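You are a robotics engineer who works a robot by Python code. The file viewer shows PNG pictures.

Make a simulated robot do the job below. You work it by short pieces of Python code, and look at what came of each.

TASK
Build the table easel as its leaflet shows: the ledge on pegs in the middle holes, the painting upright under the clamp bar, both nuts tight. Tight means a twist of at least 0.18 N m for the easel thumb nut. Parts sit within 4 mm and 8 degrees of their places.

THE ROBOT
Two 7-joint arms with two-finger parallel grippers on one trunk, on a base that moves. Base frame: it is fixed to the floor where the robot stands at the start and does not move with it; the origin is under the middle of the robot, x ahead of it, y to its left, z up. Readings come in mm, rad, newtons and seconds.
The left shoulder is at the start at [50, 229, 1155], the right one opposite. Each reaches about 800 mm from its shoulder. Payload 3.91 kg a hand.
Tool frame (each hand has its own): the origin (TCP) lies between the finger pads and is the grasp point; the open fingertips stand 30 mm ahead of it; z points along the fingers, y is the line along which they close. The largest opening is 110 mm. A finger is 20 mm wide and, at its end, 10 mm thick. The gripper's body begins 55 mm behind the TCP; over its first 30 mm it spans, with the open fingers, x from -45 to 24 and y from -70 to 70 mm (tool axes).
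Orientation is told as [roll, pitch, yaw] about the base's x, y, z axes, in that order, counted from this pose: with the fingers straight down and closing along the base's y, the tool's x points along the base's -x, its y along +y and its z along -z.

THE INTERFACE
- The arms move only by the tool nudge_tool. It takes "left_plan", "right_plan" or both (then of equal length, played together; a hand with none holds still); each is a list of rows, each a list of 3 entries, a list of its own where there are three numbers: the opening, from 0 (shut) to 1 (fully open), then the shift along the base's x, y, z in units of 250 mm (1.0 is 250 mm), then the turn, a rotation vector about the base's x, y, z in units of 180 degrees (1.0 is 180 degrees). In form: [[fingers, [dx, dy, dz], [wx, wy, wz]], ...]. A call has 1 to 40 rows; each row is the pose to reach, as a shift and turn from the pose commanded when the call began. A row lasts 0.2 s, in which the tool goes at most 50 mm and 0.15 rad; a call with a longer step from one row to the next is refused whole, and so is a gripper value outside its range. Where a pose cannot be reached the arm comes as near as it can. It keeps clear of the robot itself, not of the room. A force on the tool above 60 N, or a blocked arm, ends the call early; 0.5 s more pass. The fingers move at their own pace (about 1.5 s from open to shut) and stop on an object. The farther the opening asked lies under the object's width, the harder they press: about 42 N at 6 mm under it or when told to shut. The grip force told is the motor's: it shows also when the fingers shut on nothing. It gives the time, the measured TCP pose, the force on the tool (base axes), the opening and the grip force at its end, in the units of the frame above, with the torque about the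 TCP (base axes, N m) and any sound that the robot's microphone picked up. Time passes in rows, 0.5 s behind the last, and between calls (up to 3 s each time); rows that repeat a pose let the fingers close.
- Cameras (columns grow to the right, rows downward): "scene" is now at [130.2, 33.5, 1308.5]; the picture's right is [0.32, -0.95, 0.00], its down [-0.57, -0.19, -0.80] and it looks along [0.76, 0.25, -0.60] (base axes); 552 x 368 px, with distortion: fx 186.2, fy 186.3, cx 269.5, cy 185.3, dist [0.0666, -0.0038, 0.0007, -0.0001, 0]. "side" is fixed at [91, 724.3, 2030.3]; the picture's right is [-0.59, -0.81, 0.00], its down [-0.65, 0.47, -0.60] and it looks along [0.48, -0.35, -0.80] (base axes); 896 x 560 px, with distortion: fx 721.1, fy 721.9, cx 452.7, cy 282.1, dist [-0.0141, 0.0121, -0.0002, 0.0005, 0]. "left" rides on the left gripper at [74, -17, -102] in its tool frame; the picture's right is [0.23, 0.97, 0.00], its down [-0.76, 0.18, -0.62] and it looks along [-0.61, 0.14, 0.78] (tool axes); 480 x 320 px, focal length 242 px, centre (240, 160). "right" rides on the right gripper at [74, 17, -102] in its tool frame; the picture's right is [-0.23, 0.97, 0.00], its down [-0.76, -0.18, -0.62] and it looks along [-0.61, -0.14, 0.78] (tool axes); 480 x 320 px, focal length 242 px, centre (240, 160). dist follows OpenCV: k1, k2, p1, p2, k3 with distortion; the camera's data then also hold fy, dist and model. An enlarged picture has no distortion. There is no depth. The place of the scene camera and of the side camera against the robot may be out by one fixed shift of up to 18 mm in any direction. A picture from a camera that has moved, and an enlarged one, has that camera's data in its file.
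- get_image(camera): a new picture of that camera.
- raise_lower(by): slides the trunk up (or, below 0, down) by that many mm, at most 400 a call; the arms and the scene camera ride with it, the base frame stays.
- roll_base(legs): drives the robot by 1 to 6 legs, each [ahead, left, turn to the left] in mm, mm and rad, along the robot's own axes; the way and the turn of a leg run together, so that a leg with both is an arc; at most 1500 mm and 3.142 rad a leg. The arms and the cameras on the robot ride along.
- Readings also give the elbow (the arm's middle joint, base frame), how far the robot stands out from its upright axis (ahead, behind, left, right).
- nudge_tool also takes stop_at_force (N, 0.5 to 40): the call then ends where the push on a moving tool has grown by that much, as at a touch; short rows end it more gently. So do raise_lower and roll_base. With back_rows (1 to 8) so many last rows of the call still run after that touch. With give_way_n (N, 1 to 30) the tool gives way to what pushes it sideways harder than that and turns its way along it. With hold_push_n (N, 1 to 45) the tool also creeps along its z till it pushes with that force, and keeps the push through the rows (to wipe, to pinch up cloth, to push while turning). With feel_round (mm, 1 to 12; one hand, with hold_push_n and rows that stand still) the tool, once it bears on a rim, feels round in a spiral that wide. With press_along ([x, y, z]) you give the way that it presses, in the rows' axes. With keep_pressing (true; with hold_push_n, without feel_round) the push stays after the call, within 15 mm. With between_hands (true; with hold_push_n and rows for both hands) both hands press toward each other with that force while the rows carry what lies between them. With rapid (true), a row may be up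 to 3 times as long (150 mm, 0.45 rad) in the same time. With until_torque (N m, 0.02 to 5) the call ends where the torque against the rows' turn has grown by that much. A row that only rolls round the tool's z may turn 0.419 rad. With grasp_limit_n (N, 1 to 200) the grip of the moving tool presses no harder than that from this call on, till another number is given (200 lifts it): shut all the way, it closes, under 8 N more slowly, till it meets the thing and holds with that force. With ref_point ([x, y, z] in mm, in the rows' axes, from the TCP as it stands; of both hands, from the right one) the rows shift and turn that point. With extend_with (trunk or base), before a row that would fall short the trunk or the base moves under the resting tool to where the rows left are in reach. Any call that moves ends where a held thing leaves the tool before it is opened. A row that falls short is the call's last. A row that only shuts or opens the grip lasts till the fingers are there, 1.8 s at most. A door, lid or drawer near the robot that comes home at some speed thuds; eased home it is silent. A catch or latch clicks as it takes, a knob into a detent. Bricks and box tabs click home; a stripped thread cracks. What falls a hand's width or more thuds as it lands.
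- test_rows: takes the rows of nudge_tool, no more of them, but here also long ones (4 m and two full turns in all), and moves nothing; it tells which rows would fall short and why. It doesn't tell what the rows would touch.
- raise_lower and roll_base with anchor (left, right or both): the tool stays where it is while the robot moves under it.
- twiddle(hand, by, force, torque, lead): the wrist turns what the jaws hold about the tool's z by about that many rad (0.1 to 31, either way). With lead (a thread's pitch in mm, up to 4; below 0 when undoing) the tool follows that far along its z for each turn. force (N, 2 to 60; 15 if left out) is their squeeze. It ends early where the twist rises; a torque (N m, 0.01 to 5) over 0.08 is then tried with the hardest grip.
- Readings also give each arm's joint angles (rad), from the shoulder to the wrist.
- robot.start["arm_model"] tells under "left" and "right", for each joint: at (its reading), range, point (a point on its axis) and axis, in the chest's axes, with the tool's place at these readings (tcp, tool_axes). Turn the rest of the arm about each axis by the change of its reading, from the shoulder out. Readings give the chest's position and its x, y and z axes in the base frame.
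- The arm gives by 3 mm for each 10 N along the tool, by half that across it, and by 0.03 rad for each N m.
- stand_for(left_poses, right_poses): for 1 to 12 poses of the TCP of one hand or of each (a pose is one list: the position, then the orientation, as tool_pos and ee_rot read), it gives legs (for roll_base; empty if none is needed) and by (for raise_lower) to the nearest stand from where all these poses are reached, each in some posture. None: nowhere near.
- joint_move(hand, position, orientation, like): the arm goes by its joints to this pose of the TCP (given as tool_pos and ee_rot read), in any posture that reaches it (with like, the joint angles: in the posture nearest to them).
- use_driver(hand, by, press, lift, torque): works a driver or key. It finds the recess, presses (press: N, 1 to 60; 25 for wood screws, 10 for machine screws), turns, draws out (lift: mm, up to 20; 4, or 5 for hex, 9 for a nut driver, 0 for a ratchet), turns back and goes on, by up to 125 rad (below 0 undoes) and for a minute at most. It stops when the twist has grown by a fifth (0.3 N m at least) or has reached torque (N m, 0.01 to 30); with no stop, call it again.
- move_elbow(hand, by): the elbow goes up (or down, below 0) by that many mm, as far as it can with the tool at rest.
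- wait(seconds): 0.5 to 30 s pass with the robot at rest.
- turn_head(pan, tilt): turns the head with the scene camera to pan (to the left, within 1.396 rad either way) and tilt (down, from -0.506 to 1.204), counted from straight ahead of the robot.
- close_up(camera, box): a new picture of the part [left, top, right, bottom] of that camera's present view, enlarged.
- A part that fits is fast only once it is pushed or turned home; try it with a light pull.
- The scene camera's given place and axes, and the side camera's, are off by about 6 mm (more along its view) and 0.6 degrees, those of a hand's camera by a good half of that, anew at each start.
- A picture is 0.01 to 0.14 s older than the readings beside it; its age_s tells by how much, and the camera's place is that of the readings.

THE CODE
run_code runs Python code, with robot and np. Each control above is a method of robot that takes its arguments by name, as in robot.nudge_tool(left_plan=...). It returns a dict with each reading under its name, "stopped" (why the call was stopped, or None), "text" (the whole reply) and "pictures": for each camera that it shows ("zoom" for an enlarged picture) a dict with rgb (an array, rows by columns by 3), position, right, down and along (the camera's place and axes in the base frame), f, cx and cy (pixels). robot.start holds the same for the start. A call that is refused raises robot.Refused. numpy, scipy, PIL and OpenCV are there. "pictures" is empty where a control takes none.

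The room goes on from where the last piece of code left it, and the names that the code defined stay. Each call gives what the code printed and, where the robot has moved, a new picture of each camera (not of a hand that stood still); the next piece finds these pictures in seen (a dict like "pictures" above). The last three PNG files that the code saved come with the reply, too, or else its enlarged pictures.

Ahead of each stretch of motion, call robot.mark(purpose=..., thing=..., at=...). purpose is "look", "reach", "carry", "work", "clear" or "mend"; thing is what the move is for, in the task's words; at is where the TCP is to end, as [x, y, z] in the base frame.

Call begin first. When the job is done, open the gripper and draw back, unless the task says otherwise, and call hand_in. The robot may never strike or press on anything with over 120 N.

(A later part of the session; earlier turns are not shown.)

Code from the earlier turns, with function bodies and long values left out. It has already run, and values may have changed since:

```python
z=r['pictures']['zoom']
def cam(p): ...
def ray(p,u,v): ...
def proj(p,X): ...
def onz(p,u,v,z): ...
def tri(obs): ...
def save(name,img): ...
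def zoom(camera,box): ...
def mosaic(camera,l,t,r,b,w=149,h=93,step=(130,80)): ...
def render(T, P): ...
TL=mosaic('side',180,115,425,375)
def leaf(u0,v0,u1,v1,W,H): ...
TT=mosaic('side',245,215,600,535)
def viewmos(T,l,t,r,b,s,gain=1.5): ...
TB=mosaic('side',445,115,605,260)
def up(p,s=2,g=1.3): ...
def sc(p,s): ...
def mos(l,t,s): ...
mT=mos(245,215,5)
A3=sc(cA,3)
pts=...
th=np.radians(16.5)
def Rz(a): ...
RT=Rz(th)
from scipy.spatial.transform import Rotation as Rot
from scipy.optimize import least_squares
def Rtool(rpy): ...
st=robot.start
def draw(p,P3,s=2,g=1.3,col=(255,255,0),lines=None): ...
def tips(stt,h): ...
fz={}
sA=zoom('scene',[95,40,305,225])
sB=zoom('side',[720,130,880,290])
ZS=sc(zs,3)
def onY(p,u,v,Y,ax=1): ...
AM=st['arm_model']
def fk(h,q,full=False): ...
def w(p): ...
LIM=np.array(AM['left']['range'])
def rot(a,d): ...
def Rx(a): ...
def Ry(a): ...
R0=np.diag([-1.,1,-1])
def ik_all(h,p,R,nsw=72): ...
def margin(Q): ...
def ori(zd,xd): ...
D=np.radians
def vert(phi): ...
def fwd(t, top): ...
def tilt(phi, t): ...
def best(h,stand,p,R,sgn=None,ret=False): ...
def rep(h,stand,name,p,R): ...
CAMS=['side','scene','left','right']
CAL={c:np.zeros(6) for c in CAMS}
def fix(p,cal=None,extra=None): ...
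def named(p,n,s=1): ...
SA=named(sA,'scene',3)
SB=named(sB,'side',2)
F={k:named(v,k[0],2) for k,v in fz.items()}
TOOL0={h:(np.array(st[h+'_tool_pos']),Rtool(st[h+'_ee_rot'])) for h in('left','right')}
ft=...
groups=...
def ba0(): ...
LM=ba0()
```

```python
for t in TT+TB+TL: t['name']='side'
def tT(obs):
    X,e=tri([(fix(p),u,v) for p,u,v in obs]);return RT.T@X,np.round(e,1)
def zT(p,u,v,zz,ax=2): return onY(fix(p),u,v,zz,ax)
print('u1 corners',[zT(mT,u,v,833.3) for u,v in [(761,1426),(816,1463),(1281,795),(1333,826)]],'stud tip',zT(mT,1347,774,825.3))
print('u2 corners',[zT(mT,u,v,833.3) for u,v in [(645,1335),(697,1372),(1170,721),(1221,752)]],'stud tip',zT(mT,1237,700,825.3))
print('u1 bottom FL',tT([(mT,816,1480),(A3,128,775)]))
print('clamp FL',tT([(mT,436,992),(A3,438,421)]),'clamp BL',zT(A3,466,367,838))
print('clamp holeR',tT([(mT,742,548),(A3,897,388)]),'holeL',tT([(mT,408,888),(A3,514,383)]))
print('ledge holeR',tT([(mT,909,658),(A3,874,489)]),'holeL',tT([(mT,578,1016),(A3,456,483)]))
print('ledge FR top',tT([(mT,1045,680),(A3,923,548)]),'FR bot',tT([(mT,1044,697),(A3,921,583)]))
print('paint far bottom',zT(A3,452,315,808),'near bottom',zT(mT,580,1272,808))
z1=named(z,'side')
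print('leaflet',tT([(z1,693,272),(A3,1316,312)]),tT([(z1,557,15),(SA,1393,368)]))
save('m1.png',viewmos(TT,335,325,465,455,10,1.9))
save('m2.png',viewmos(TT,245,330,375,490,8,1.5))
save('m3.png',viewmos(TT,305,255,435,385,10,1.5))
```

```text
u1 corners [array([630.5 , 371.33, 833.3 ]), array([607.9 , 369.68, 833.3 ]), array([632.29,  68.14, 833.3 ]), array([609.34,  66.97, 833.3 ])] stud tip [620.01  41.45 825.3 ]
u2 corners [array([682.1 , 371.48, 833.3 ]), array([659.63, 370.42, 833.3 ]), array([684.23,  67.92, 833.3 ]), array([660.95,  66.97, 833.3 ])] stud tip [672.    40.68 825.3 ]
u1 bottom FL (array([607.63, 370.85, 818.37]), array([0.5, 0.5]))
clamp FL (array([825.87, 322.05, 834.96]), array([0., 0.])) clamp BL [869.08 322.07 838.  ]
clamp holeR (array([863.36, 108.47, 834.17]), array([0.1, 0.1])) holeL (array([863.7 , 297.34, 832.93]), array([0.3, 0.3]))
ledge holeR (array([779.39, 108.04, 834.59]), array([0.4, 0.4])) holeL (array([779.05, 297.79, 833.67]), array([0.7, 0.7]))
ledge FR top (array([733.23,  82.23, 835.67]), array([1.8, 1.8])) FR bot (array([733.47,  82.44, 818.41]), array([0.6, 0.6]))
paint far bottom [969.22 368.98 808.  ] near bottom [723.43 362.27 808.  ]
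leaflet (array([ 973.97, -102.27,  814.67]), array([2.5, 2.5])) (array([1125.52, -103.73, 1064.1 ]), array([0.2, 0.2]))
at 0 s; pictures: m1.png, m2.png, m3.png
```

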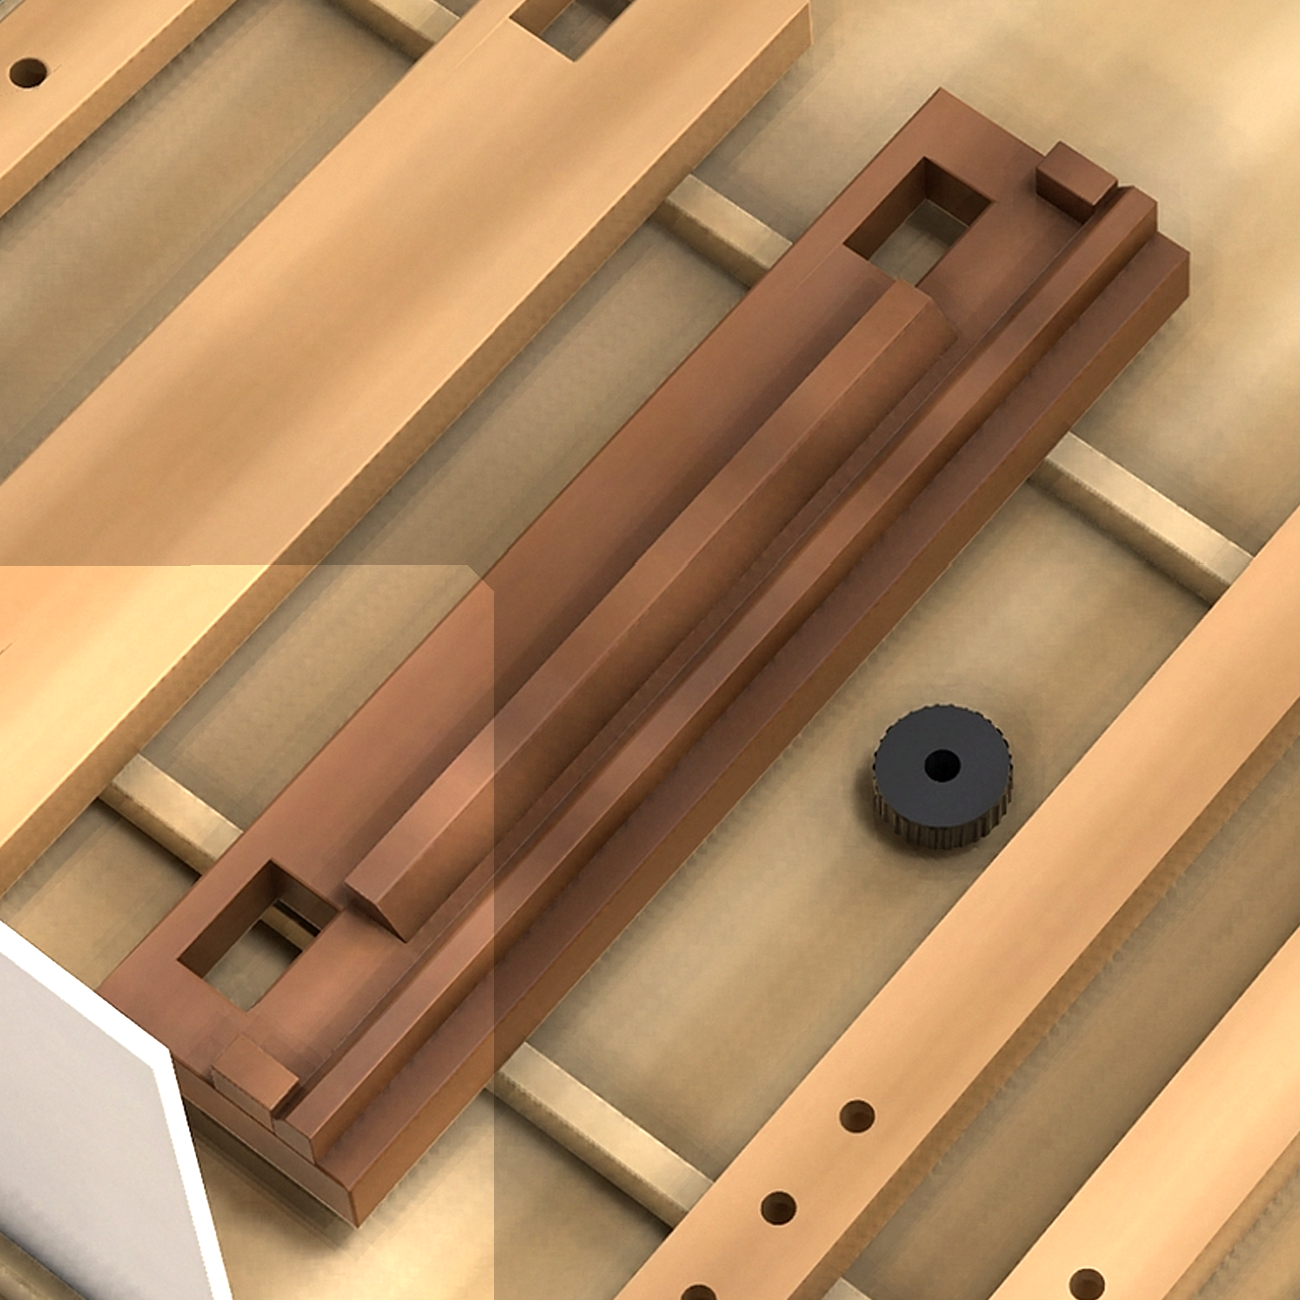

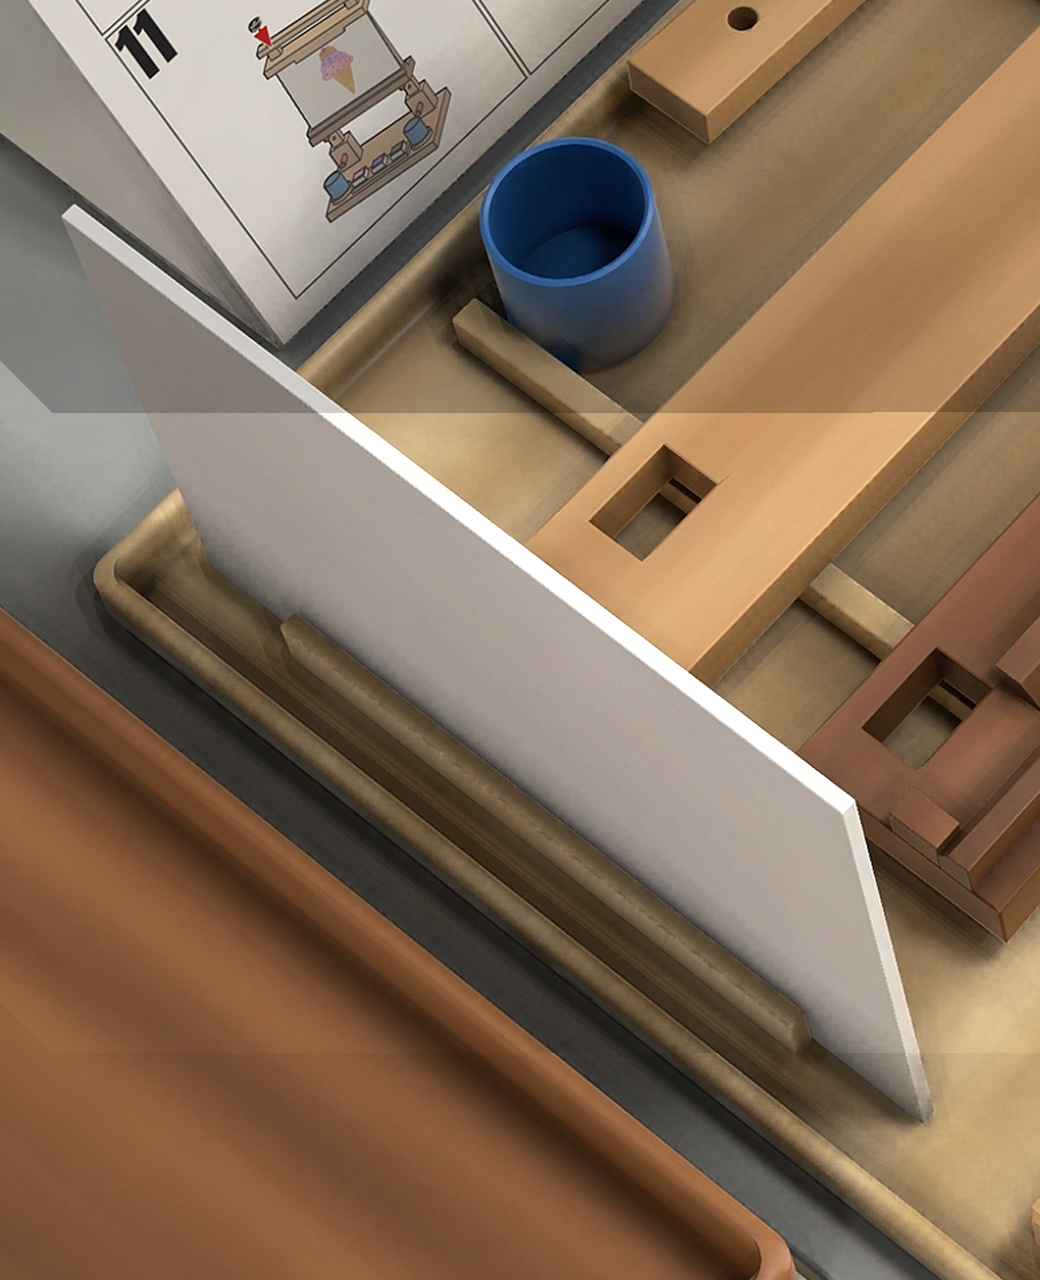

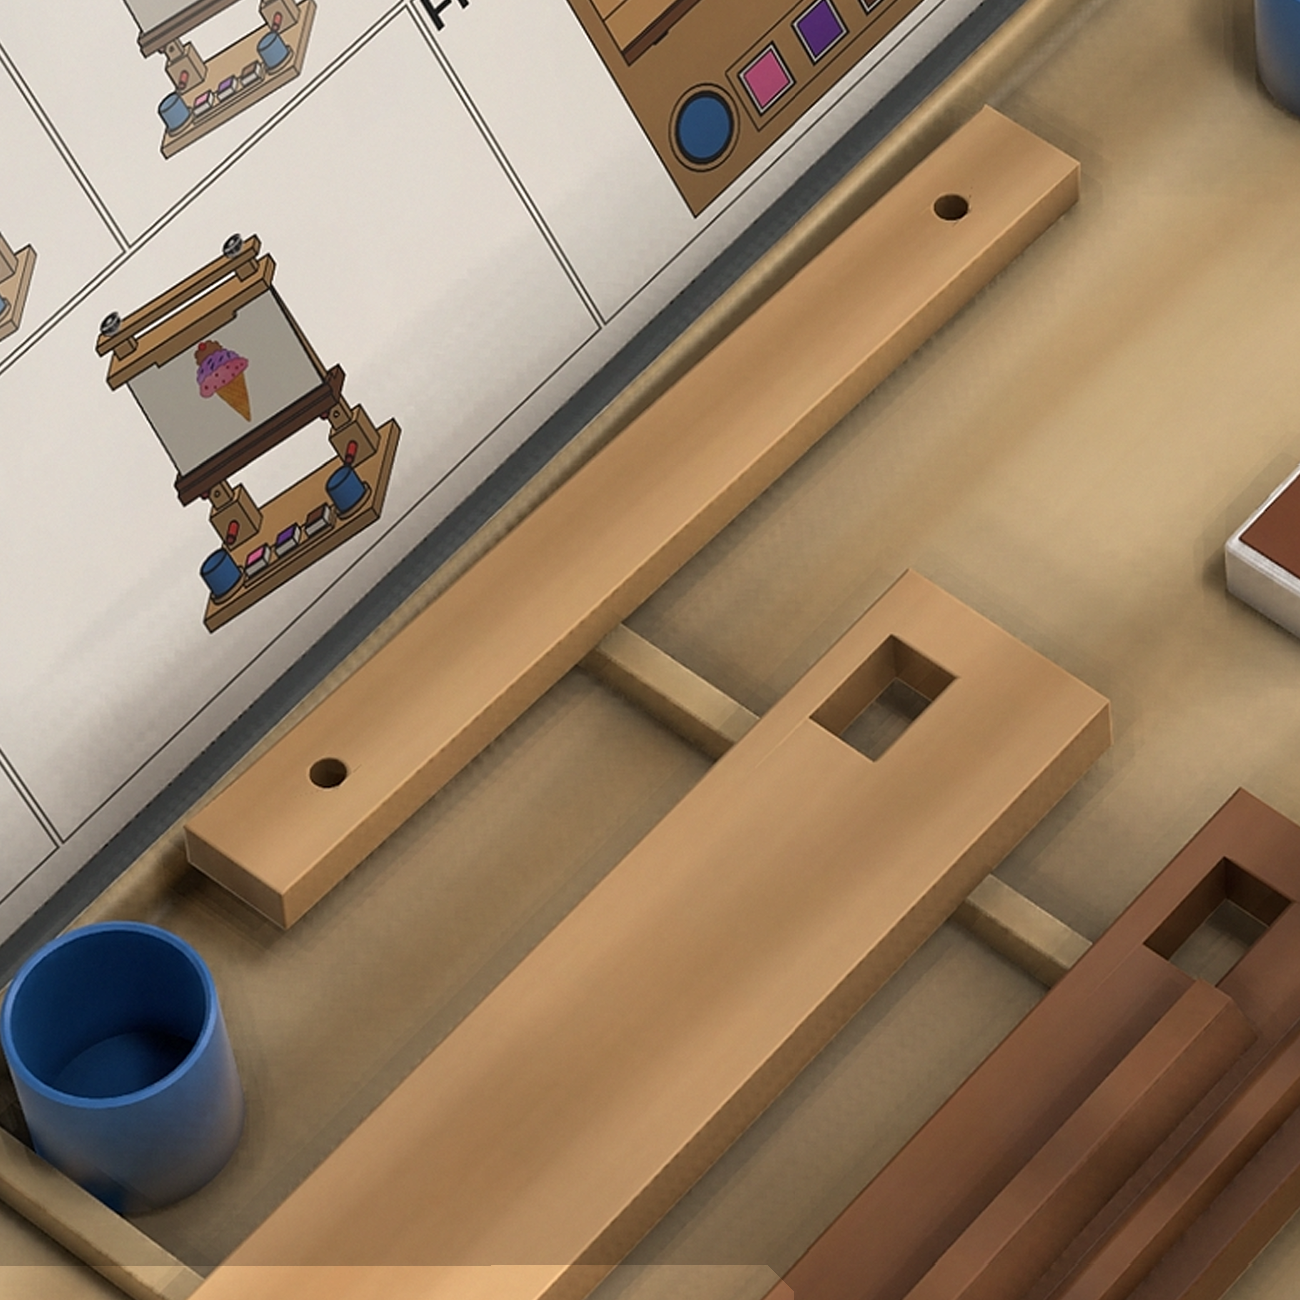

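```python
def rep1(h,stand,name,p,R):
    m,q,d=best(h,stand,p,R,1,True); print(f'{name:16s} {m:5.2f}',np.array2string(q,precision=1) if q is not None else '-','d=%d'%d)
def tcp_for(c,R,z0): return np.array(c,float)-z0*R[:,2]
for stand in ([364,-285,-20,1155],):
  for cz in (1155,1220):
    stand=[*stand[:3],cz];print(stand);h='left'
    for t in (15,30):
        R=tilt(-90,-t);rep1(h,stand,f'upick {t}',tcp_for([620,219,826],R,18),R)
        R=fwd(t,True)
        for nm,Y in(('L',-269),('R',-458)):
            rep1(h,stand,f'uplace{nm} {t}',tcp_for([926,Y,974],R,18),R)
            rep1(h,stand,f'uplace{nm} hi {t}',tcp_for([926,Y,1050],R,18),R)
    for t in (35,):
        for ph in (0,-45,-90):
            R=tilt(ph,-t)
            for Y in (19,-115): rep1(h,stand,f'peg {ph} {Y}',tcp_for([625,Y,855],R,18),R)
        R=fwd(t,True)
        for nm,Y in(('L',-269),('R',-458)): rep1(h,stand,f'pegin{nm} {t}',tcp_for([893,Y,847],R,18),R)
    for nm,p,ph in [('cupL',[925,258,855],-90),('cupR',[904,-90,855],-90),('purple',[776,-119,840],0),('purple',[776,-119,840],-90),('ringR',[817,-465,870],-90),('pan',[815,-410,855],-90),('pan',[815,-410,855],0),('ledge',[760,203,850],-90),('ledge in',[907,-363,950],-90),('paint',[840,366,975],0),('paint hi',[840,366,1020],0),('paint in',[905,-363,1100],-90),('topbar',[938,95,845],-90),('wash',[698,-26,844],-90),('nutL',[709,190,840],0)]:
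        rep1(h,stand,nm,p,vert(ph))
stand=[364,-285,-20,1280]
for nm,p,ph in [('topbar',[938,95,845],-90),('clamp',[850,203,850],-90),('bar hi',[926,-363,1200],-90),('nutR',[926,-458,1190],-90),('nutL',[926,-269,1190],-90),('wash',[698,-26,844],-90),('paint',[840,366,975],0)]:
    rep1('left',stand,nm,p,vert(ph))
```

```text
[364, -285, -20, 1155]
upick 15          0.31 [2.1 0.7 2.1 2.2 2.1 0.5 1.9] d=311
uplaceL 15        0.36 [ 0.1 -0.  -0.3  2.2  2.4  1.2  0.6] d=323
uplaceL hi 15     0.27 [ 0.4  0.1 -0.4  2.2  2.6  1.5  0.5] d=302
uplaceR 15        0.36 [ 0.7 -0.  -0.9  1.6  2.4  1.5  1.1] d=457
uplaceR hi 15     0.37 [ 1.9  0.  -2.1  1.7 -2.5  1.6  2.1] d=442
upick 30          0.20 [1.7 0.4 2.2 2.3 2.6 0.7 1.8] d=282
uplaceL 30        0.24 [ 1.9  0.7 -2.2  2.2 -2.6  1.5  2.1] d=323
uplaceL hi 30     0.32 [ 1.9  0.8 -1.9  2.2 -2.5  1.6  1.9] d=314
uplaceR 30        0.44 [ 1.8  0.  -2.1  1.6 -2.3  1.5  2.1] d=457
uplaceR hi 30     0.47 [ 2.   0.1 -2.1  1.6 -2.2  1.5  2. ] d=451
peg 0 19          0.29 [ 1.1  1.7 -1.7  2.2 -1.4  1.5  0.8] d=305
peg 0 -115        0.22 [ 0.5  1.3 -0.9  2.3 -1.4  1.6  1.3] d=287
peg -45 19        0.11 [ 0.   1.5 -0.6  2.4 -1.8  1.8  0.5] d=256
peg -45 -115      0.19 [ 1.4  1.  -1.9  2.3 -1.5  1.7  0.9] d=279
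peg -90 19       -0.13 [-0.2  1.3 -0.5  2.6 -2.4  2.1 -0.1] d=188
peg -90 -115      0.04 [ 1.4  0.7 -2.1  2.5 -1.7  1.8  0.6] d=238
peginL 35         0.28 [ 0.   0.  -0.3  2.   2.6  1.3  0.6] d=350
peginR 35         0.38 [ 1.6 -0.  -2.2  1.5 -2.5  1.4  2.2] d=477
cupL              0.70 [ 0.9  1.4 -1.2  0.9 -1.5  1.3 -1.8] d=566
cupR              0.73 [ 1.4  1.2 -1.8  1.7 -1.7  1.3 -0.7] d=429
purple            0.32 [ 0.4  1.1 -0.7  2.2 -2.   1.6  1.2] d=314
purple            0.32 [ 0.4  1.1 -0.7  2.2 -2.   1.6 -0.4] d=314
ringR             0.54 [ 1.5  0.1 -1.7  1.3 -1.6  1.4 -0. ] d=509
pan               0.69 [ 1.5  0.3 -1.8  1.5 -1.7  1.3  0. ] d=471
pan               0.69 [ 1.5  0.3 -1.8  1.5 -1.7  1.3  1.6] d=471
ledge             0.34 [ 2.5  0.8  2.2  1.8  0.2  0.4 -2.6] d=412
ledge in          0.61 [ 1.7  0.4 -1.8  1.4 -1.4  1.4 -0.3] d=500
paint             0.69 [ 0.1  1.9 -0.7  0.8 -0.9  1.3 -0.6] d=572
paint hi          0.66 [ 2.2  0.9  1.9  0.8  0.7  1.3 -1.2] d=575
paint in          0.46 [ 2.1  0.3 -1.9  1.3 -1.1  1.5 -0.4] d=516
topbar            0.79 [ 1.4  1.4 -1.7  1.4 -1.5  1.2 -1.2] d=498
wash              0.08 [ 2.  -0.2  2.5  2.4  2.   0.8  2.8] d=248
nutL              0.56 [ 1.5  0.3  2.   2.   1.7  1.2 -2. ] d=374
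[364, -285, -20, 1220]
upick 15          0.43 [1.1 0.2 2.1 2.1 2.3 1.2 2.5] d=343
uplaceL 15        0.48 [ 0.1  0.1 -0.4  2.   2.4  1.1  0.9] d=354
uplaceL hi 15     0.34 [ 0.1 -0.  -0.3  2.2  2.5  1.2  0.5] d=319
uplaceR 15        0.41 [ 0.7  0.  -1.1  1.5  2.5  1.5  1.3] d=479
uplaceR hi 15     0.36 [ 0.7 -0.  -0.9  1.6  2.4  1.6  1.1] d=454
upick 30          0.26 [ 1.  -0.   2.1  2.2  2.6  1.   2.6] d=321
uplaceL 30        0.25 [ 0.1  0.  -0.3  2.1  2.6  1.3  0.5] d=345
uplaceL hi 30     0.27 [ 1.9  0.7 -2.2  2.2 -2.6  1.5  2.1] d=321
uplaceR 30        0.40 [ 1.7  0.  -2.2  1.5 -2.4  1.4  2.2] d=472
uplaceR hi 30     0.45 [ 1.7  0.1 -2.   1.6 -2.4  1.5  2. ] d=455
peg 0 19          0.41 [-0.4  1.7 -0.4  2.1 -1.4  1.2  0.7] d=337
peg 0 -115        0.35 [ 0.4  1.2 -1.   2.2 -1.6  1.5  1.2] d=322
peg -45 19        0.25 [ 0.5  1.4 -1.2  2.3 -1.9  1.7  0.5] d=294
peg -45 -115      0.32 [ 1.2  0.9 -1.9  2.2 -1.7  1.6  0.9] d=314
peg -90 19        0.04 [-0.1  1.3 -0.8  2.5 -2.6  1.9 -0.1] d=237
peg -90 -115      0.19 [ 1.2  0.7 -2.1  2.3 -2.   1.8  0.6] d=279
peginL 35         0.34 [-0.1  0.  -0.3  1.9  2.5  1.1  0.7] d=389
peginR 35         0.30 [ 1.4 -0.1 -2.2  1.3 -2.6  1.4  2.2] d=506
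cupL              0.71 [ 0.6  1.3 -0.8  0.7 -1.6  1.2 -1.8] d=582
cupR              0.84 [ 1.2  1.1 -1.7  1.6 -1.8  1.2 -0.7] d=450
purple            0.44 [ 0.3  1.1 -0.8  2.1 -2.2  1.5  1.1] d=345
purple            0.44 [ 0.3  1.1 -0.8  2.1 -2.2  1.5 -0.4] d=345
ringR             0.51 [ 1.2  0.1 -1.6  1.2 -1.9  1.4 -0.1] d=525
pan               0.67 [ 1.3  0.3 -1.8  1.4 -1.8  1.2 -0. ] d=491
pan               0.67 [ 1.3  0.3 -1.8  1.4 -1.8  1.2  1.5] d=491
ledge             0.74 [ 0.9  1.8 -1.7  1.7 -1.5  0.8 -1.4] d=435
ledge in          0.70 [ 1.6  0.4 -1.8  1.3 -1.5  1.3 -0.3] d=507
paint             0.78 [-0.1  1.8 -0.7  0.8 -0.9  1.2 -0.6] d=575
paint hi          0.73 [ 0.   1.8 -0.7  0.8 -0.9  1.3 -0.6] d=572
paint in          0.58 [ 2.   0.4 -2.   1.3 -1.2  1.4 -0.4] d=503
topbar            0.91 [ 1.1  1.3 -1.6  1.2 -1.6  1.1 -1.3] d=518
wash              0.21 [-0.6  0.6  0.3  2.3 -2.5  1.8 -1. ] d=286
nutL              0.55 [ 1.1  0.2  2.   1.8  2.1  1.5 -1.8] d=401
topbar            1.02 [ 0.9  1.2 -1.5  1.1 -1.5  1.  -1.3] d=542
clamp             1.11 [ 0.3  1.5 -1.   1.2 -1.4  0.9 -1.5] d=521
bar hi            0.49 [ 2.   0.3 -2.   1.2 -1.1  1.5 -0.5] d=528
nutR              0.40 [ 1.9 -0.  -2.   0.8 -1.1  1.6 -0.5] d=581
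nutL              0.50 [ 2.   0.6 -2.   1.4 -1.2  1.5 -0.5] d=483
wash              0.37 [-0.6  0.9  0.   2.1 -2.4  1.4 -0.8] d=328
paint             0.69 [-0.4  1.5  0.   0.7 -1.4  1.3 -0.5] d=584
at 0 s; pictures: none, as the robot has not moved
```

```python
def rep2(stand,name,p,R,h='left',sg=-1):
    X,Y,hd,cz=stand;Rb=Rz(D(hd))
    Q,E,d=ik_all(h,Rb.T@(np.array(p,float)-[X,Y,cz]),Rb.T@R,72)
    if len(Q)==0: print(name,'out',d);return
    ok=(Q[:,5]*sg>0)&(Q[:,2]<0.3)&(Q[:,1]<1.6)&((E[:,1]>215)|(E[:,0]>230))
    m=np.where(ok,margin(Q),-1);i=np.argmax(m)
    print(f'{name:16s} {m[i]:5.2f}',np.array2string(Q[i],precision=1),'d=%d'%d,'elbow',np.round(Rb@E[i]+[X,Y,cz]),'n>0.1:',(m>0.1).sum())
for stand in ([364,-285,-20,1240],):
    print(stand)
    for t in (40,):
        R=tilt(90,t)
        for X in (620,672): rep2(stand,f'upick {t}',tcp_for([X,296,826],R,16),R)
        R=fwd(t,False)
        for nm,Y in(('L',-269),('R',-458)):
            rep2(stand,f'uplace{nm} {t}',tcp_for([926,Y,897],R,16),R)
            rep2(stand,f'uplace{nm} hi {t}',tcp_for([926,Y,970],R,16),R)
    for t in (35,):
        for ph in (0,):
            R=tilt(ph,-t)
            for Y in (19,-115): rep2(stand,f'peg {ph} {Y}',tcp_for([625,Y,855],R,18),R)
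        R=fwd(t,True)
        for nm,Y in(('L',-269),('R',-458)): rep2(stand,f'pegin{nm} {t}',tcp_for([893,Y,847],R,18),R)
    for nm,p,ph in [('cupL',[925,258,855],180),('cupR',[904,-90,855],90),('purple',[776,-119,840],180),('purple',[776,-119,840],90),('ringR',[817,-465,870],90),('pan',[815,-410,855],90),('pan',[815,-410,855],180),('ledge',[760,203,850],90),('ledge in',[907,-363,950],90),('paint',[840,366,975],180),('paint hi',[840,366,1020],180),('paint in',[905,-363,1100],90),('topbar',[938,95,845],90),('wash',[698,-26,844],90),('nutL',[709,190,840],180),('bar hi',[926,-363,1200],90),('nutR',[926,-458,1190],90),('nutL',[926,-269,1190],90)]:
        rep2(stand,nm,p,vert(ph))
```

```text
[364, -285, -20, 1240]
upick 40         -1.00 [ 1.5  0.7  2.5  1.9  0.  -0.6  1.4] d=381 elbow [ 776.   25. 1200.] n>0.1: 0
upick 40         -1.00 [ 1.6  0.6  2.5  1.8  0.1 -0.5  1.3] d=402 elbow [ 783.   13. 1219.] n>0.1: 0
uplaceL 40        0.64 [ 0.2  0.3 -0.5  1.9 -0.3 -1.3  0.9] d=394 elbow [586. -44. 948.] n>0.1: 26
uplaceL hi 40     0.50 [ 1.2  0.8 -1.7  2.   0.3 -1.5  1.8] d=360 elbow [ 768.   25. 1163.] n>0.1: 26
uplaceR 40        0.52 [ 1.1  0.1 -1.5  1.3  0.2 -1.5  1.7] d=509 elbow [ 749. -164. 1088.] n>0.1: 23
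uplaceR hi 40     0.52 [ 1.4  0.1 -1.8  1.4  0.6 -1.5  1.9] d=484 elbow [ 784. -170. 1188.] n>0.1: 26
peg 0 19          0.44 [-0.7  1.3  0.1  2.1  1.5 -1.6 -2.4] d=349 elbow [ 554.  207. 1163.] n>0.1: 8
peg 0 -115        0.40 [ 0.3  1.1 -0.9  2.1  1.5 -1.6 -2. ] d=334 elbow [ 632.  153. 1103.] n>0.1: 12
peginL 35         0.68 [ 0.1  0.3 -0.6  1.8 -0.5 -1.2 -2. ] d=403 elbow [553. -22. 943.] n>0.1: 26
peginR 35         0.47 [ 0.9  0.1 -1.6  1.3 -0.  -1.5 -1.3] d=516 elbow [ 720. -169. 1048.] n>0.1: 19
cupL              0.64 [ 0.4  1.1 -0.3  0.7  1.2 -1.4 -0.3] d=588 elbow [ 656.  145. 1118.] n>0.1: 22
cupR              0.88 [ 1.2  1.1 -1.7  1.6  1.4 -1.1 -0.7] d=458 elbow [ 721.  109. 1176.] n>0.1: 23
purple            0.49 [ 0.2  1.  -0.7  2.   0.9 -1.5  1.1] d=356 elbow [ 623.  137. 1071.] n>0.1: 20
purple            0.49 [ 0.2  1.  -0.7  2.   0.9 -1.5 -0.5] d=356 elbow [ 623.  137. 1071.] n>0.1: 20
ringR             0.50 [ 1.2  0.1 -1.6  1.2  1.2 -1.4 -0.1] d=531 elbow [ 764. -176. 1125.] n>0.1: 27
pan               0.67 [ 1.2  0.3 -1.6  1.4  1.2 -1.3 -0.1] d=498 elbow [ 775. -123. 1124.] n>0.1: 23
pan               0.67 [ 1.2  0.3 -1.6  1.4  1.2 -1.3  1.5] d=498 elbow [ 775. -123. 1124.] n>0.1: 23
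ledge            -1.00 [ 1.8  0.6  2.4  1.6 -1.7 -0.7  2.9] d=444 elbow [ 780.   17. 1276.] n>0.1: 0
ledge in          0.72 [ 1.5  0.4 -1.8  1.3  1.6 -1.3 -0.3] d=510 elbow [ 799.  -95. 1224.] n>0.1: 21
paint            -1.00 [ 1.7  0.9  2.1  0.8 -2.1 -1.2 -1.3] d=577 elbow [ 737.  100. 1260.] n>0.1: 0
paint hi         -1.00 [ 1.9  0.9  1.9  0.8 -2.2 -1.3 -1.3] d=573 elbow [ 736.   95. 1290.] n>0.1: 0
paint in          0.58 [ 1.9  0.4 -2.   1.3  2.  -1.4 -0.4] d=501 elbow [ 785.  -91. 1336.] n>0.1: 15
topbar            0.95 [ 1.   1.3 -1.5  1.2  1.6 -1.1 -1.3] d=525 elbow [ 681.  150. 1181.] n>0.1: 21
wash              0.26 [-0.6  0.6  0.2  2.2  0.6 -1.7 -1. ] d=299 elbow [ 433.  114. 1010.] n>0.1: 15
nutL             -1.00 [ 1.7  0.7  2.4  1.8 -1.5 -0.7 -2.1] d=411 elbow [ 779.   21. 1268.] n>0.1: 0
bar hi            0.46 [ 2.1  0.3 -2.   1.1  2.2 -1.6 -0.5] d=537 elbow [ 763. -110. 1385.] n>0.1: 14
nutR              0.36 [ 1.9 -0.  -1.9  0.7  2.1 -1.7 -0.6] d=589 elbow [ 751. -216. 1346.] n>0.1: 16
nutL              0.48 [ 2.2  0.6 -2.1  1.4  2.1 -1.5 -0.5] d=493 elbow [ 757.  -20. 1382.] n>0.1: 11
at 0 s; pictures: none, as the robot has not moved
```

```python
from scipy.spatial.transform import Slerp
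LAST=dict(st)
def meas(h,r=None):
    r=r or LAST
    return RT.T@np.array(r[h+'_tool_pos']),RT.T@Rtool(r[h+'_ee_rot'])
CMD={h:meas(h) for h in('left','right')}; GRIP={'left':110.,'right':110.}
def ang(A,B): return np.linalg.norm(Rot.from_matrix(B@A.T).as_rotvec())
def path(start,g0,wps,smooth=0.5,wmax=0.68):
    # wps: (p,R,gap_mm or None,speed mm/s); piecewise linear in time, then smoothed
    P=[np.array(start[0],float)];Rs=[start[1]];G=[g0];T=[0.]
    for p,R,g,v in wps:
        p=P[-1] if p is None else np.array(p,float);R=Rs[-1] if R is None else R
        T.append(T[-1]+max(np.linalg.norm(p-P[-1])/v,ang(Rs[-1],R)/wmax,0.02));P.append(p);Rs.append(R);G.append(G[-1] if g is None else g)
    n=max(1,int(np.ceil((T[-1]+smooth)/0.2-1e-6)));k=(n*0.2-smooth)/T[-1];T=np.array(T)*k
    P=np.array(P);sl=Slerp(T,Rot.from_matrix(np.array(Rs)));out=[]
    for i in range(1,n+1):
        ts=np.clip(i*0.2-np.linspace(0,smooth,15),0,T[-1])
        p=np.array([np.interp(ts,T,P[:,j]).mean() for j in range(3)])
        out.append((p,sl(ts).mean().as_matrix(),float(np.interp(min(i*0.2,T[-1]),T,G))))
    return out
def rows(start,pp,Rw=None):
    Rw=RT if Rw is None else Rw
    return [[float(np.clip(g/110,0,1)),[float(x) for x in Rw@(p-start[0])/250],[float(x) for x in Rw@Rot.from_matrix(R@start[1].T).as_rotvec()/np.pi]] for p,R,g in pp]
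def vtest(stand,seq,h='left'):
    # test a pose sequence as if the robot stood at stand
    X,Y,hd,cz=stand;Rb=Rz(D(hd));x0,y0,h0=LAST['robot x, y, heading'];c=np.array(LAST['chest position']);Rn=Rz(h0)
    pp=[(RT.T@(c+Rn@Rb.T@(np.array(p,float)-[X,Y,cz])),RT.T@Rn@Rb.T@R,110) for p,R in seq]
    return robot.test_rows(**{h+'_plan':rows(CMD[h],pp)})
stand=[364,-285,-20,1240]
Ru=tilt(90,40);Rf=fwd(40,False)
seq=[([720,-100,1100],vert(130)),([640,230,950],Ru),(tcp_for([620,296,826],Ru,16),Ru),([640,260,1000],Ru),(tcp_for([926,-269,970],Rf,16),Rf),(tcp_for([926,-269,897],Rf,16),Rf)]
r=vtest(stand,seq);print(r.keys());print(r['text'])
for nm,p,ph in [('ledge',[760,203,850],90),('paint',[840,366,975],180),('nutL',[709,190,840],180)]: rep('left',stand,nm,p,vert(ph))
rep('left',stand,'up',tcp_for([620,296,826],Ru,16),Ru)
```

```text
dict_keys(['stopped', 'text', 'left hand would fall short', 'pictures'])
left hand would fall short: row 2, 3, 4, 5 (row 2: joint 4 at its end (1 is at the shoulder); short by 302.0 mm and 0.785 rad; another posture of the arm reaches the last pose; with extend_with the robot looks for a place from which the rows are in reach)
l ledge            |  0.79 [ 0.3  1.8 -1.3  1.6 -1.3  0.6  1.7] |  0.79 [ 0.3  1.8 -1.3  1.6  1.8 -0.6 -1.4] d=444
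l paint            |  0.66 [1.5 0.9 1.9 0.8 1.4 1.3 1.8] |  0.76 [ 0.1  1.7 -0.7  0.8  2.1 -1.2 -0.6] d=577
l nutL             |  0.57 [1.  0.2 2.  1.8 2.2 1.4 1.4] |  0.72 [ 0.6  1.8 -1.6  1.8  1.6 -0.5  0.3] d=411
l up               |  0.15 [ 0.6 -0.   1.9  1.9  2.7  1.  -0.1] |  0.59 [ 0.2  1.8 -1.6  1.9  0.4 -0.9 -0.1] d=381
at 0 s; pictures: scene, side
```

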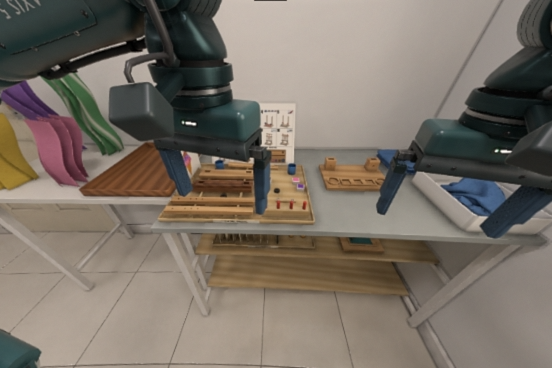

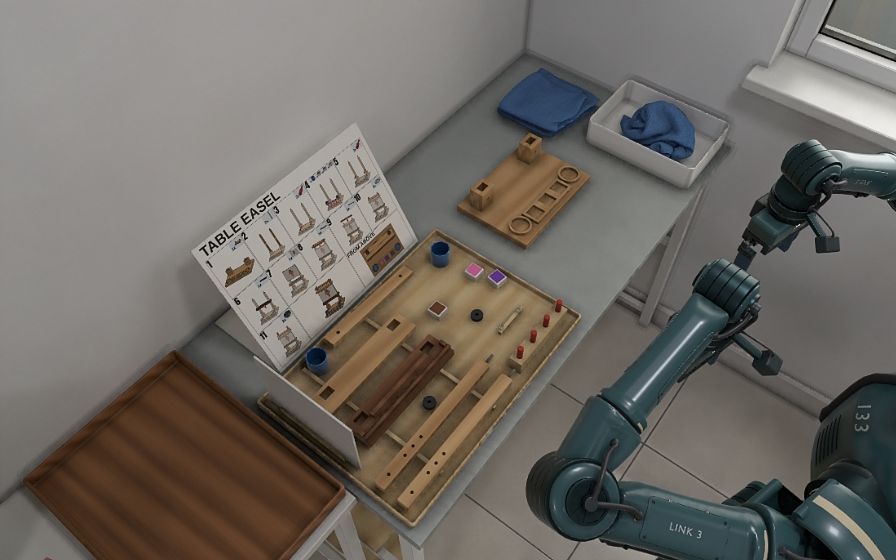

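```python
def dense(seq,ds=25,da=0.1):
    out=[(np.array(seq[0][0],float),seq[0][1])]
    for (p0,Ra),(p1,Rb) in zip(seq[:-1],seq[1:]):
        p0=np.array(p0,float);p1=np.array(p1,float);n=int(max(np.linalg.norm(p1-p0)/ds,ang(Ra,Rb)/da))+1
        sl=Slerp([0,1],Rot.from_matrix(np.array([Ra,Rb])))
        out+=[(p0+(p1-p0)*i/n,sl(i/n).as_matrix()) for i in range(1,n+1)]
    return out
def dp(stand,seq,h='left',q0=None,sg=None,show=False):
    X,Y,hd,cz=stand;Rb=Rz(D(hd));prev=None;hist=[];s=1 if h=='left' else -1
    for p,R in dense(seq):
        Q,E,d=ik_all(h,Rb.T@(p-[X,Y,cz]),Rb.T@R,48)
        if len(Q)==0: return -1,('out',p)
        m=np.where(((E[:,1]*s>215)|(E[:,0]>230))&(E[:,2]+cz>930),margin(Q),-1);k=m>-0.2
        if prev is None:
            if sg: k&=Q[:,5]*sg>0
            k&=Q[:,2]<0.5
            if q0 is not None: k&=np.abs(Q-q0).max(1)<0.2
        Q=Q[k];m=m[k];E=E[k]
        if len(Q)==0: return -1,('none',p)
        if prev is None: val=m;bk=None
        else:
            dq=np.abs(Q[:,None]-prev[0][None]);M=np.where(dq.max(2)<0.45,prev[1][None]-1e-4*dq.sum(2),-9);bk=M.argmax(1);val=np.minimum(m,M.max(1))
        prev=(Q,val);hist.append((p,Q,bk,E,m))
    i=int(np.argmax(val));v=val[i];tr=[]
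    for p,Q,bk,E,m in hist[::-1]:
        tr.append((p,Q[i],Rb@E[i]+[X,Y,cz],m[i]))
        if bk is not None:i=bk[i]
    tr=tr[::-1]
    if show:
        for t in tr[::4]+[tr[-1]]: print(np.round(t[0]),np.array2string(t[1],precision=1),np.round(t[2]),'%.2f'%t[3])
    return v,tr
def mid(A,B,f=0.5): return Slerp([0,1],Rot.from_matrix(np.array([A,B])))(f).as_matrix()
Rp=tilt(0,-35);Ri=fwd(35,True)
def seqs():
    S={}
    for nm,X,Y in (('uL',620,-269),('uR',672,-458)):
        S[nm]=[(tcp_for([X,296,826],Ru,16),Ru),([X+40,270,930],Ru),([830,30,1010],mid(Ru,Rf)),(tcp_for([926,Y,1000],Rf,16),Rf),(tcp_for([926,Y,897],Rf,16),Rf)]
    for nm,Yp,Y in (('pL',19,-269),('pR',-115,-458)):
        S[nm]=[(tcp_for([625,Yp,855],Rp,18),Rp),([650,Yp,930],Rp),([760,(Y+Yp)/2,950],mid(Rp,Ri)),(tcp_for([840,Y,870],Ri,18),Ri),(tcp_for([893,Y,847],Ri,18),Ri)]
    S['cupL']=[([915,250,855],tilt(30,20)),([900,230,950],tilt(30,20)),([817,-265,950],tilt(-30,20)),([817,-265,870],tilt(-30,20))]
    S['cupR']=[([904,-90,855],vert(90)),([904,-90,950],vert(90)),([817,-465,950],vert(90)),([817,-465,870],vert(90))]
    S['pan']=[([776,-119,840],vert(90)),([776,-119,900],vert(90)),([815,-410,900],vert(90)),([815,-410,855],vert(90))]
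    return S
for stand in ([364,-285,-20,1240],[330,-280,-15,1200],[295,-270,-15,1155],[295,-270,-15,1220],[330,-260,-10,1200]):
    for sg in (1,-1):
        print(stand,sg,{k:round(float(dp(stand,s,sg=sg)[0]),2) for k,s in seqs().items()})
```

```text
[364, -285, -20, 1240] 1 {'uL': 0.09, 'uR': 0.01, 'pL': 0.03, 'pR': 0.28, 'cupL': 0.3, 'cupR': 0.12, 'pan': 0.13}
[364, -285, -20, 1240] -1 {'uL': 0.22, 'uR': 0.22, 'pL': 0.12, 'pR': 0.28, 'cupL': 0.3, 'cupR': 0.5, 'pan': 0.36}
[330, -280, -15, 1200] 1 {'uL': -9.0, 'uR': -9.0, 'pL': 0.09, 'pR': 0.26, 'cupL': 0.46, 'cupR': 0.19, 'pan': 0.16}
[330, -280, -15, 1200] -1 {'uL': 0.37, 'uR': 0.39, 'pL': 0.26, 'pR': 0.37, 'cupL': 0.46, 'cupR': 0.33, 'pan': 0.5}
[295, -270, -15, 1155] 1 {'uL': -9.0, 'uR': -9.0, 'pL': 0.2, 'pR': 0.28, 'cupL': 0.58, 'cupR': 0.25, 'pan': 0.18}
[295, -270, -15, 1155] -1 {'uL': 0.18, 'uR': 0.27, 'pL': 0.27, 'pR': 0.35, 'cupL': 0.48, 'cupR': 0.25, 'pan': 0.48}
[295, -270, -15, 1220] 1 {'uL': -9.0, 'uR': -9.0, 'pL': 0.11, 'pR': 0.21, 'cupL': 0.62, 'cupR': 0.17, 'pan': 0.27}
[295, -270, -15, 1220] -1 {'uL': 0.4, 'uR': 0.29, 'pL': 0.38, 'pR': 0.28, 'cupL': 0.44, 'cupR': 0.17, 'pan': 0.42}
[330, -260, -10, 1200] 1 {'uL': -9.0, 'uR': -9.0, 'pL': 0.16, 'pR': 0.12, 'cupL': 0.55, 'cupR': 0.06, 'pan': 0.21}
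[330, -260, -10, 1200] -1 {'uL': 0.27, 'uR': 0.18, 'pL': 0.35, 'pR': 0.17, 'cupL': 0.55, 'cupR': 0.06, 'pan': 0.32}
at 0 s; pictures: none, as the robot has not moved
```

```python
def chestT(r=None):
    r=r or LAST
    return RT.T@np.array(r['chest position']),RT.T@np.array(r['chest axes']).T
def rpy_of(Rb): return Rot.from_matrix(Rb@R0).as_euler('xyz')
qs=np.array(st['right_joint angles'])
for qp in ([-0.3,0.12,-0.1,1.45,-2.3,0.8,-1.8],[-0.35,0.15,-0.2,1.3,-1.6,0.3,-1.8]):
    qp=np.array(qp)
    for f in np.linspace(0,1,6):
        T,R_,P,A=fk('right',qs+(qp-qs)*f,True);print(np.round(T+[0,0,1155]),R_[:,2],'elbow',np.round(P[3]+[0,0,1155]))
    for sd in ([320,-280,-15,1205],[364,-285,-20,1240]):
        f_=lambda x:np.round(Rz(D(sd[2]))@x+[sd[0],sd[1],sd[3]])
        print(' at stand tcp',f_(T),'wrist',f_(P[5]),'elbow',f_(P[3]),'cam',f_(T+R_@[90,17,-120]))
stand=[320,-280,-15,1205]
v,tr=dp(stand,[(tcp_for([620,296,826],Ru,16)-70*Ru[:,2]+[0,0,20],Ru)]+seqs()['uL'],sg=-1,show=True);print(v)
```

```text
[ 398. -124. 1122.] [ 0. -0. -1.] elbow [ 318. -383. 1182.]
[ 433.  -58. 1049.] [-0.07  0.38 -0.92] elbow [ 321. -360. 1078.]
[464. -20. 969.] [-0.05  0.66 -0.75] elbow [ 281. -336.  977.]
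[478. -23. 859.] [ 0.11  0.79 -0.6 ] elbow [ 202. -312.  897.]
[441. -67. 714.] [ 0.3   0.74 -0.61] elbow [  96. -288.  853.]
[ 311. -142.  566.] [ 0.37  0.52 -0.77] elbow [ -22. -264.  855.]
 at stand tcp [ 584. -498.  616.] wrist [ 491. -576.  762.] elbow [ 230. -529.  905.] cam [ 559. -483.  764.]
 at stand tcp [ 608. -525.  651.] wrist [ 508. -595.  797.] elbow [ 253. -526.  940.] cam [ 584. -508.  799.]
[ 398. -124. 1122.] [ 0. -0. -1.] elbow [ 318. -383. 1182.]
[ 421.  -39. 1051.] [-0.18  0.49 -0.85] elbow [ 320. -361. 1075.]
[452.  11. 983.] [-0.16  0.84 -0.52] elbow [ 276. -339.  973.]
[482.   9. 880.] [ 0.14  0.96 -0.25] elbow [ 193. -317.  894.]
[458. -50. 721.] [ 0.52  0.8  -0.29] elbow [  83. -294.  853.]
[ 316. -149.  550.] [ 0.68  0.43 -0.6 ] elbow [ -37. -271.  860.]
 at stand tcp [ 587. -506.  600.] wrist [ 442. -551.  714.] elbow [ 214. -533.  910.] cam [ 549. -524.  745.]
 at stand tcp [ 610. -534.  635.] wrist [ 462. -566.  749.] elbow [ 237. -527.  945.] cam [ 571. -548.  780.]
[620. 241. 912.] [ 1.1  2.  -1.8  2.2  0.7 -1.4 -0.7] [ 416.  236. 1244.] 0.30
[620. 286. 838.] [ 1.2  1.8 -2.1  1.9  0.6 -1.2 -0.7] [ 447.  238. 1218.] 0.45
[652. 273. 912.] [ 1.4  1.9 -2.   2.1  0.7 -1.4 -0.9] [ 413.  238. 1218.] 0.46
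[699. 215. 948.] [ 1.4  1.9 -1.8  2.1  0.9 -1.5 -0.8] [ 441.  239. 1214.] 0.41
[752. 141. 973.] [ 1.4  1.7 -1.6  2.1  1.1 -1.5 -0.4] [ 486.  233. 1206.] 0.42
[804.  67. 998.] [ 1.5  1.5 -1.6  2.1  1.2 -1.5 -0.1] [ 535.  220. 1202.] 0.45
[ 843.  -16. 1010.] [ 1.4  1.4 -1.4  2.1  1.1 -1.4  0.3] [ 584.  196. 1190.] 0.45
[ 869. -108. 1010.] [ 1.3  1.1 -1.3  2.1  0.9 -1.4  0.8] [ 636.  155. 1166.] 0.44
[ 894. -200. 1010.] [ 1.2  0.9 -1.3  2.   0.6 -1.5  1.2] [ 684.   89. 1137.] 0.53
[ 914. -269.  990.] [ 1.2  0.6 -1.3  1.8  0.4 -1.5  1.4] [ 704.   25. 1102.] 0.52
[ 914. -269.  907.] [ 1.   0.6 -1.4  1.7  0.2 -1.4  1.5] [ 687.   19. 1060.] 0.65
[ 914. -269.  907.] [ 1.   0.6 -1.4  1.7  0.2 -1.4  1.5] [ 687.   19. 1060.] 0.65
0.29631562198396194
at 0 s; pictures: none, as the robot has not moved
```

```python
LOG=[]
def upd(r,quiet=False):
    global LAST
    LAST={**LAST,**{k:v for k,v in r.items() if k!='pictures'}};LOG.append({k:v for k,v in r.items() if k!='pictures'})
    if not quiet:
        p,R=meas('left')
        print('t',r.get('clock'),'stopped:',r['stopped'],'| L',p,'dcmd',p-CMD['left'][0],'drot',np.degrees(Rot.from_matrix(R@CMD['left'][1].T).as_rotvec()),'gap',r.get('left_finger_gap'),'gripF',r.get('left_grip_force'))
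        print('   F',RT.T@np.array(LAST['left_force']),'M',RT.T@np.array(LAST['left_ft_torque']),'q',np.array(LAST['left_joint angles']),'elbow',np.round(RT.T@np.array(LAST['left_elbow'])),'chest z',LAST['chest position'][2])
        known=('clock','left_','right_','trunk travel','robot x','stands out','chest','head pan')
        for l in r['text'].split('\n'):
            if l and not l.startswith(known): print('   >',l)
    return r
def mark(purpose,thing,pT): robot.mark(purpose=purpose,thing=thing,at=[float(x) for x in RT@np.array(pT,float)])
def jmove(h,pT,RT_,like=None):
    r=robot.joint_move(hand=h,position=[float(x) for x in RT@pT],orientation=[float(x) for x in rpy_of(RT@RT_)],**({} if like is None else {'like':[float(x) for x in like]}))
    CMD[h]=(np.array(pT,float),RT_);return upd(r)
qp=np.array([-0.5,0.2,-0.1,1.4,-2.7,0.9,-1.8])
T,R_,P,A=fk('right',qp,True);print(T+[0,0,1155],R_[:,2],P[3]+[0,0,1155])
for sd in ([320,-280,-15,1205],[364,-285,-20,1240]):
    f_=lambda x:np.round(Rz(D(sd[2]))@x+[sd[0],sd[1],sd[3]])
    print(' at stand tcp',f_(T),'wrist',f_(P[5]),'elbow',f_(P[3]),'cam',f_(T+R_@[90,17,-120]))
c,Rc=chestT();pT=c+Rc@T
mark('clear','right arm, to pass the wall',pT)
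r=jmove('right',pT,Rc@R_,qp)
print(r['text'])
```

```text
[ 138.32 -233.34  487.65] [-0.01  0.21 -0.98] [ -78.35 -288.61  878.46]
 at stand tcp [ 393. -541.  538.] wrist [ 385. -581.  723.] elbow [ 170. -538.  928.] cam [ 416. -481.  674.]
 at stand tcp [ 414. -552.  573.] wrist [ 403. -591.  758.] elbow [ 192. -529.  963.] cam [ 442. -494.  709.]
Traceback (most recent call last):
  File "code20", line 25, in <module>
    r=jmove('right',pT,Rc@R_,qp)
  File "code20", line 16, in jmove
    r=robot.joint_move(hand=h,position=[float(x) for x in RT@pT],orientation=[float(x) for x in rpy_of(RT@RT_)],**({} if like is None else {'like':[float(x) for x in like]}))
Refused: it found no way there; nothing moved
at 0 s; pictures: scene, side
```

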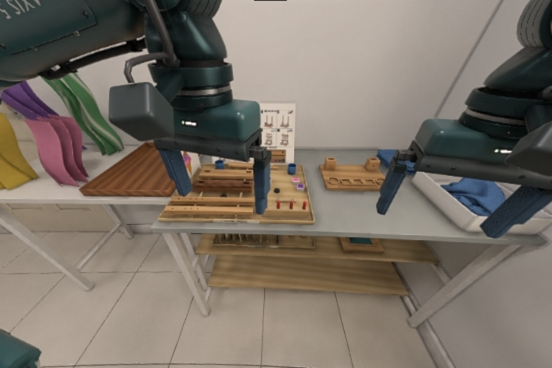

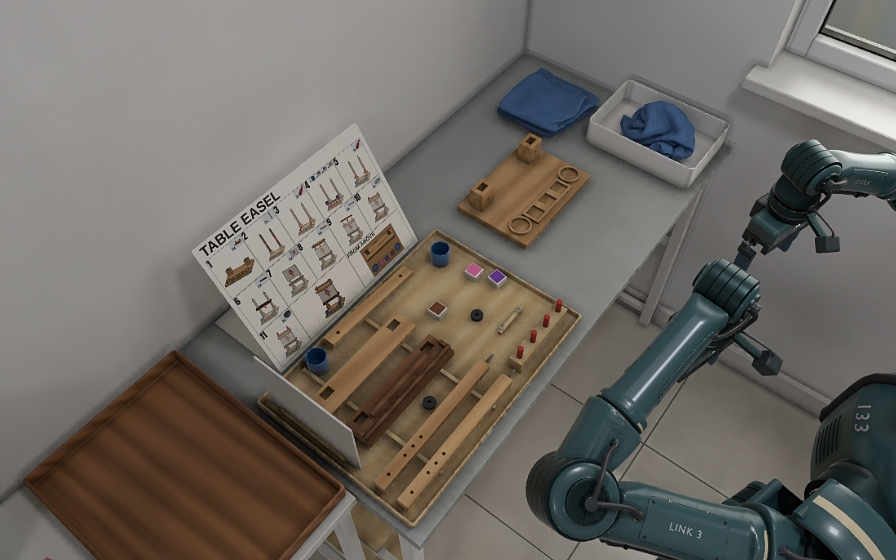

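```python
def jdev(h,qa,qb):
    Ts=np.array([fk(h,qa+(qb-qa)*f)[0] for f in np.linspace(0,1,11)])
    u=Ts[-1]-Ts[0];u/=np.linalg.norm(u);d=Ts-Ts[0];return np.linalg.norm(d-np.outer(d@u,u),axis=1).max(),Ts
rng=np.random.default_rng(0);C=[]
for x in (180,220,260):
  for y in (-230,-280,-330):
    for zz in (620,680,740):
      for ph in (120,150,180,210):
        Q,E,d=ik_all('right',np.array([x,y,zz-1155.]),vert(ph),72)
        if len(Q)==0: continue
        ok=(Q[:,5]>0)&(margin(Q)>0.15)&(E[:,1]>-370)&(E[:,1]<-250)&(np.abs(Q-qs).max(1)<2.4)
        for q,e in zip(Q[ok],E[ok]):
            C.append((jdev('right',qs,q)[0],x,y,zz,ph,q,e))
C.sort(key=lambda c:c[0])
for c_ in C[:14]: print(np.round(c_[0]),c_[1:5],c_[5],np.round(c_[6]))
```

```text
112.0 (260, -330, 740, 150) [-0.38  0.41  0.14  2.16 -2.7   1.78 -2.5 ] [ -36. -355. -270.]
112.0 (260, -330, 740, 120) [-0.38  0.41  0.14  2.16 -2.7   1.78 -1.98] [ -36. -355. -270.]
121.0 (220, -330, 740, 150) [-0.53  0.39  0.2   2.25 -2.7   1.73 -2.52] [ -78. -350. -256.]
121.0 (220, -330, 740, 120) [-0.53  0.39  0.2   2.25 -2.7   1.73 -2.  ] [ -78. -350. -256.]
131.0 (180, -330, 740, 150) [-0.72  0.43  0.23  2.33 -2.67  1.63 -2.48] [-119. -363. -224.]
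131.0 (180, -330, 740, 120) [-0.72  0.43  0.23  2.33 -2.67  1.63 -1.95] [-119. -363. -224.]
133.0 (180, -330, 740, 150) [-0.7   0.36  0.25  2.33 -2.71  1.66 -2.55] [-120. -342. -234.]
133.0 (180, -330, 740, 120) [-0.7   0.36  0.25  2.33 -2.71  1.66 -2.03] [-120. -342. -234.]
135.0 (220, -330, 680, 150) [-0.54  0.46  0.07  2.07 -2.71  1.51 -2.46] [ -76. -368. -248.]
135.0 (220, -330, 680, 120) [-0.54  0.46  0.07  2.07 -2.71  1.51 -1.94] [ -76. -368. -248.]
at 0 s; pictures: none, as the robot has not moved
```

```python
for c_ in [c for c in C if c[2]==-280][:6]: print(np.round(c_[0]),c_[1:5],c_[5],np.round(c_[6]))
qp=[c for c in C if c[2]==-280 and c[1]==220 and c[4]==150][0][5]
print(qp,jdev('right',qs,qp)[0])
T,R_,P,A=fk('right',qp,True)
for sd in ([320,-280,-15,1205],[364,-285,-20,1240]):
    f_=lambda x:np.round(Rz(D(sd[2]))@x+[sd[0],sd[1],sd[3]])
    print(' at stand tcp',f_(T),'wrist',f_(P[5]),'elbow',f_(P[3]),'cam',f_(T+R_@[90,17,-120]))
c,Rc=chestT();pT=c+Rc@T
mark('clear','right arm, to pass the wall',pT)
r=jmove('right',pT,Rc@R_,qp)
print(r['text'])
```

```text
Traceback (most recent call last):
  File "code22", line 3, in <module>
    qp=[c for c in C if c[2]==-280 and c[1]==220 and c[4]==150][0][5]
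       ~~~~~~~~~~~~~~~~~~~~~~~~~~~~~~~~~~~~~~~~~~~~~~~~~~~~~~~~^^^
IndexError: list index out of range
at 0 s; pictures: none, as the robot has not moved
```

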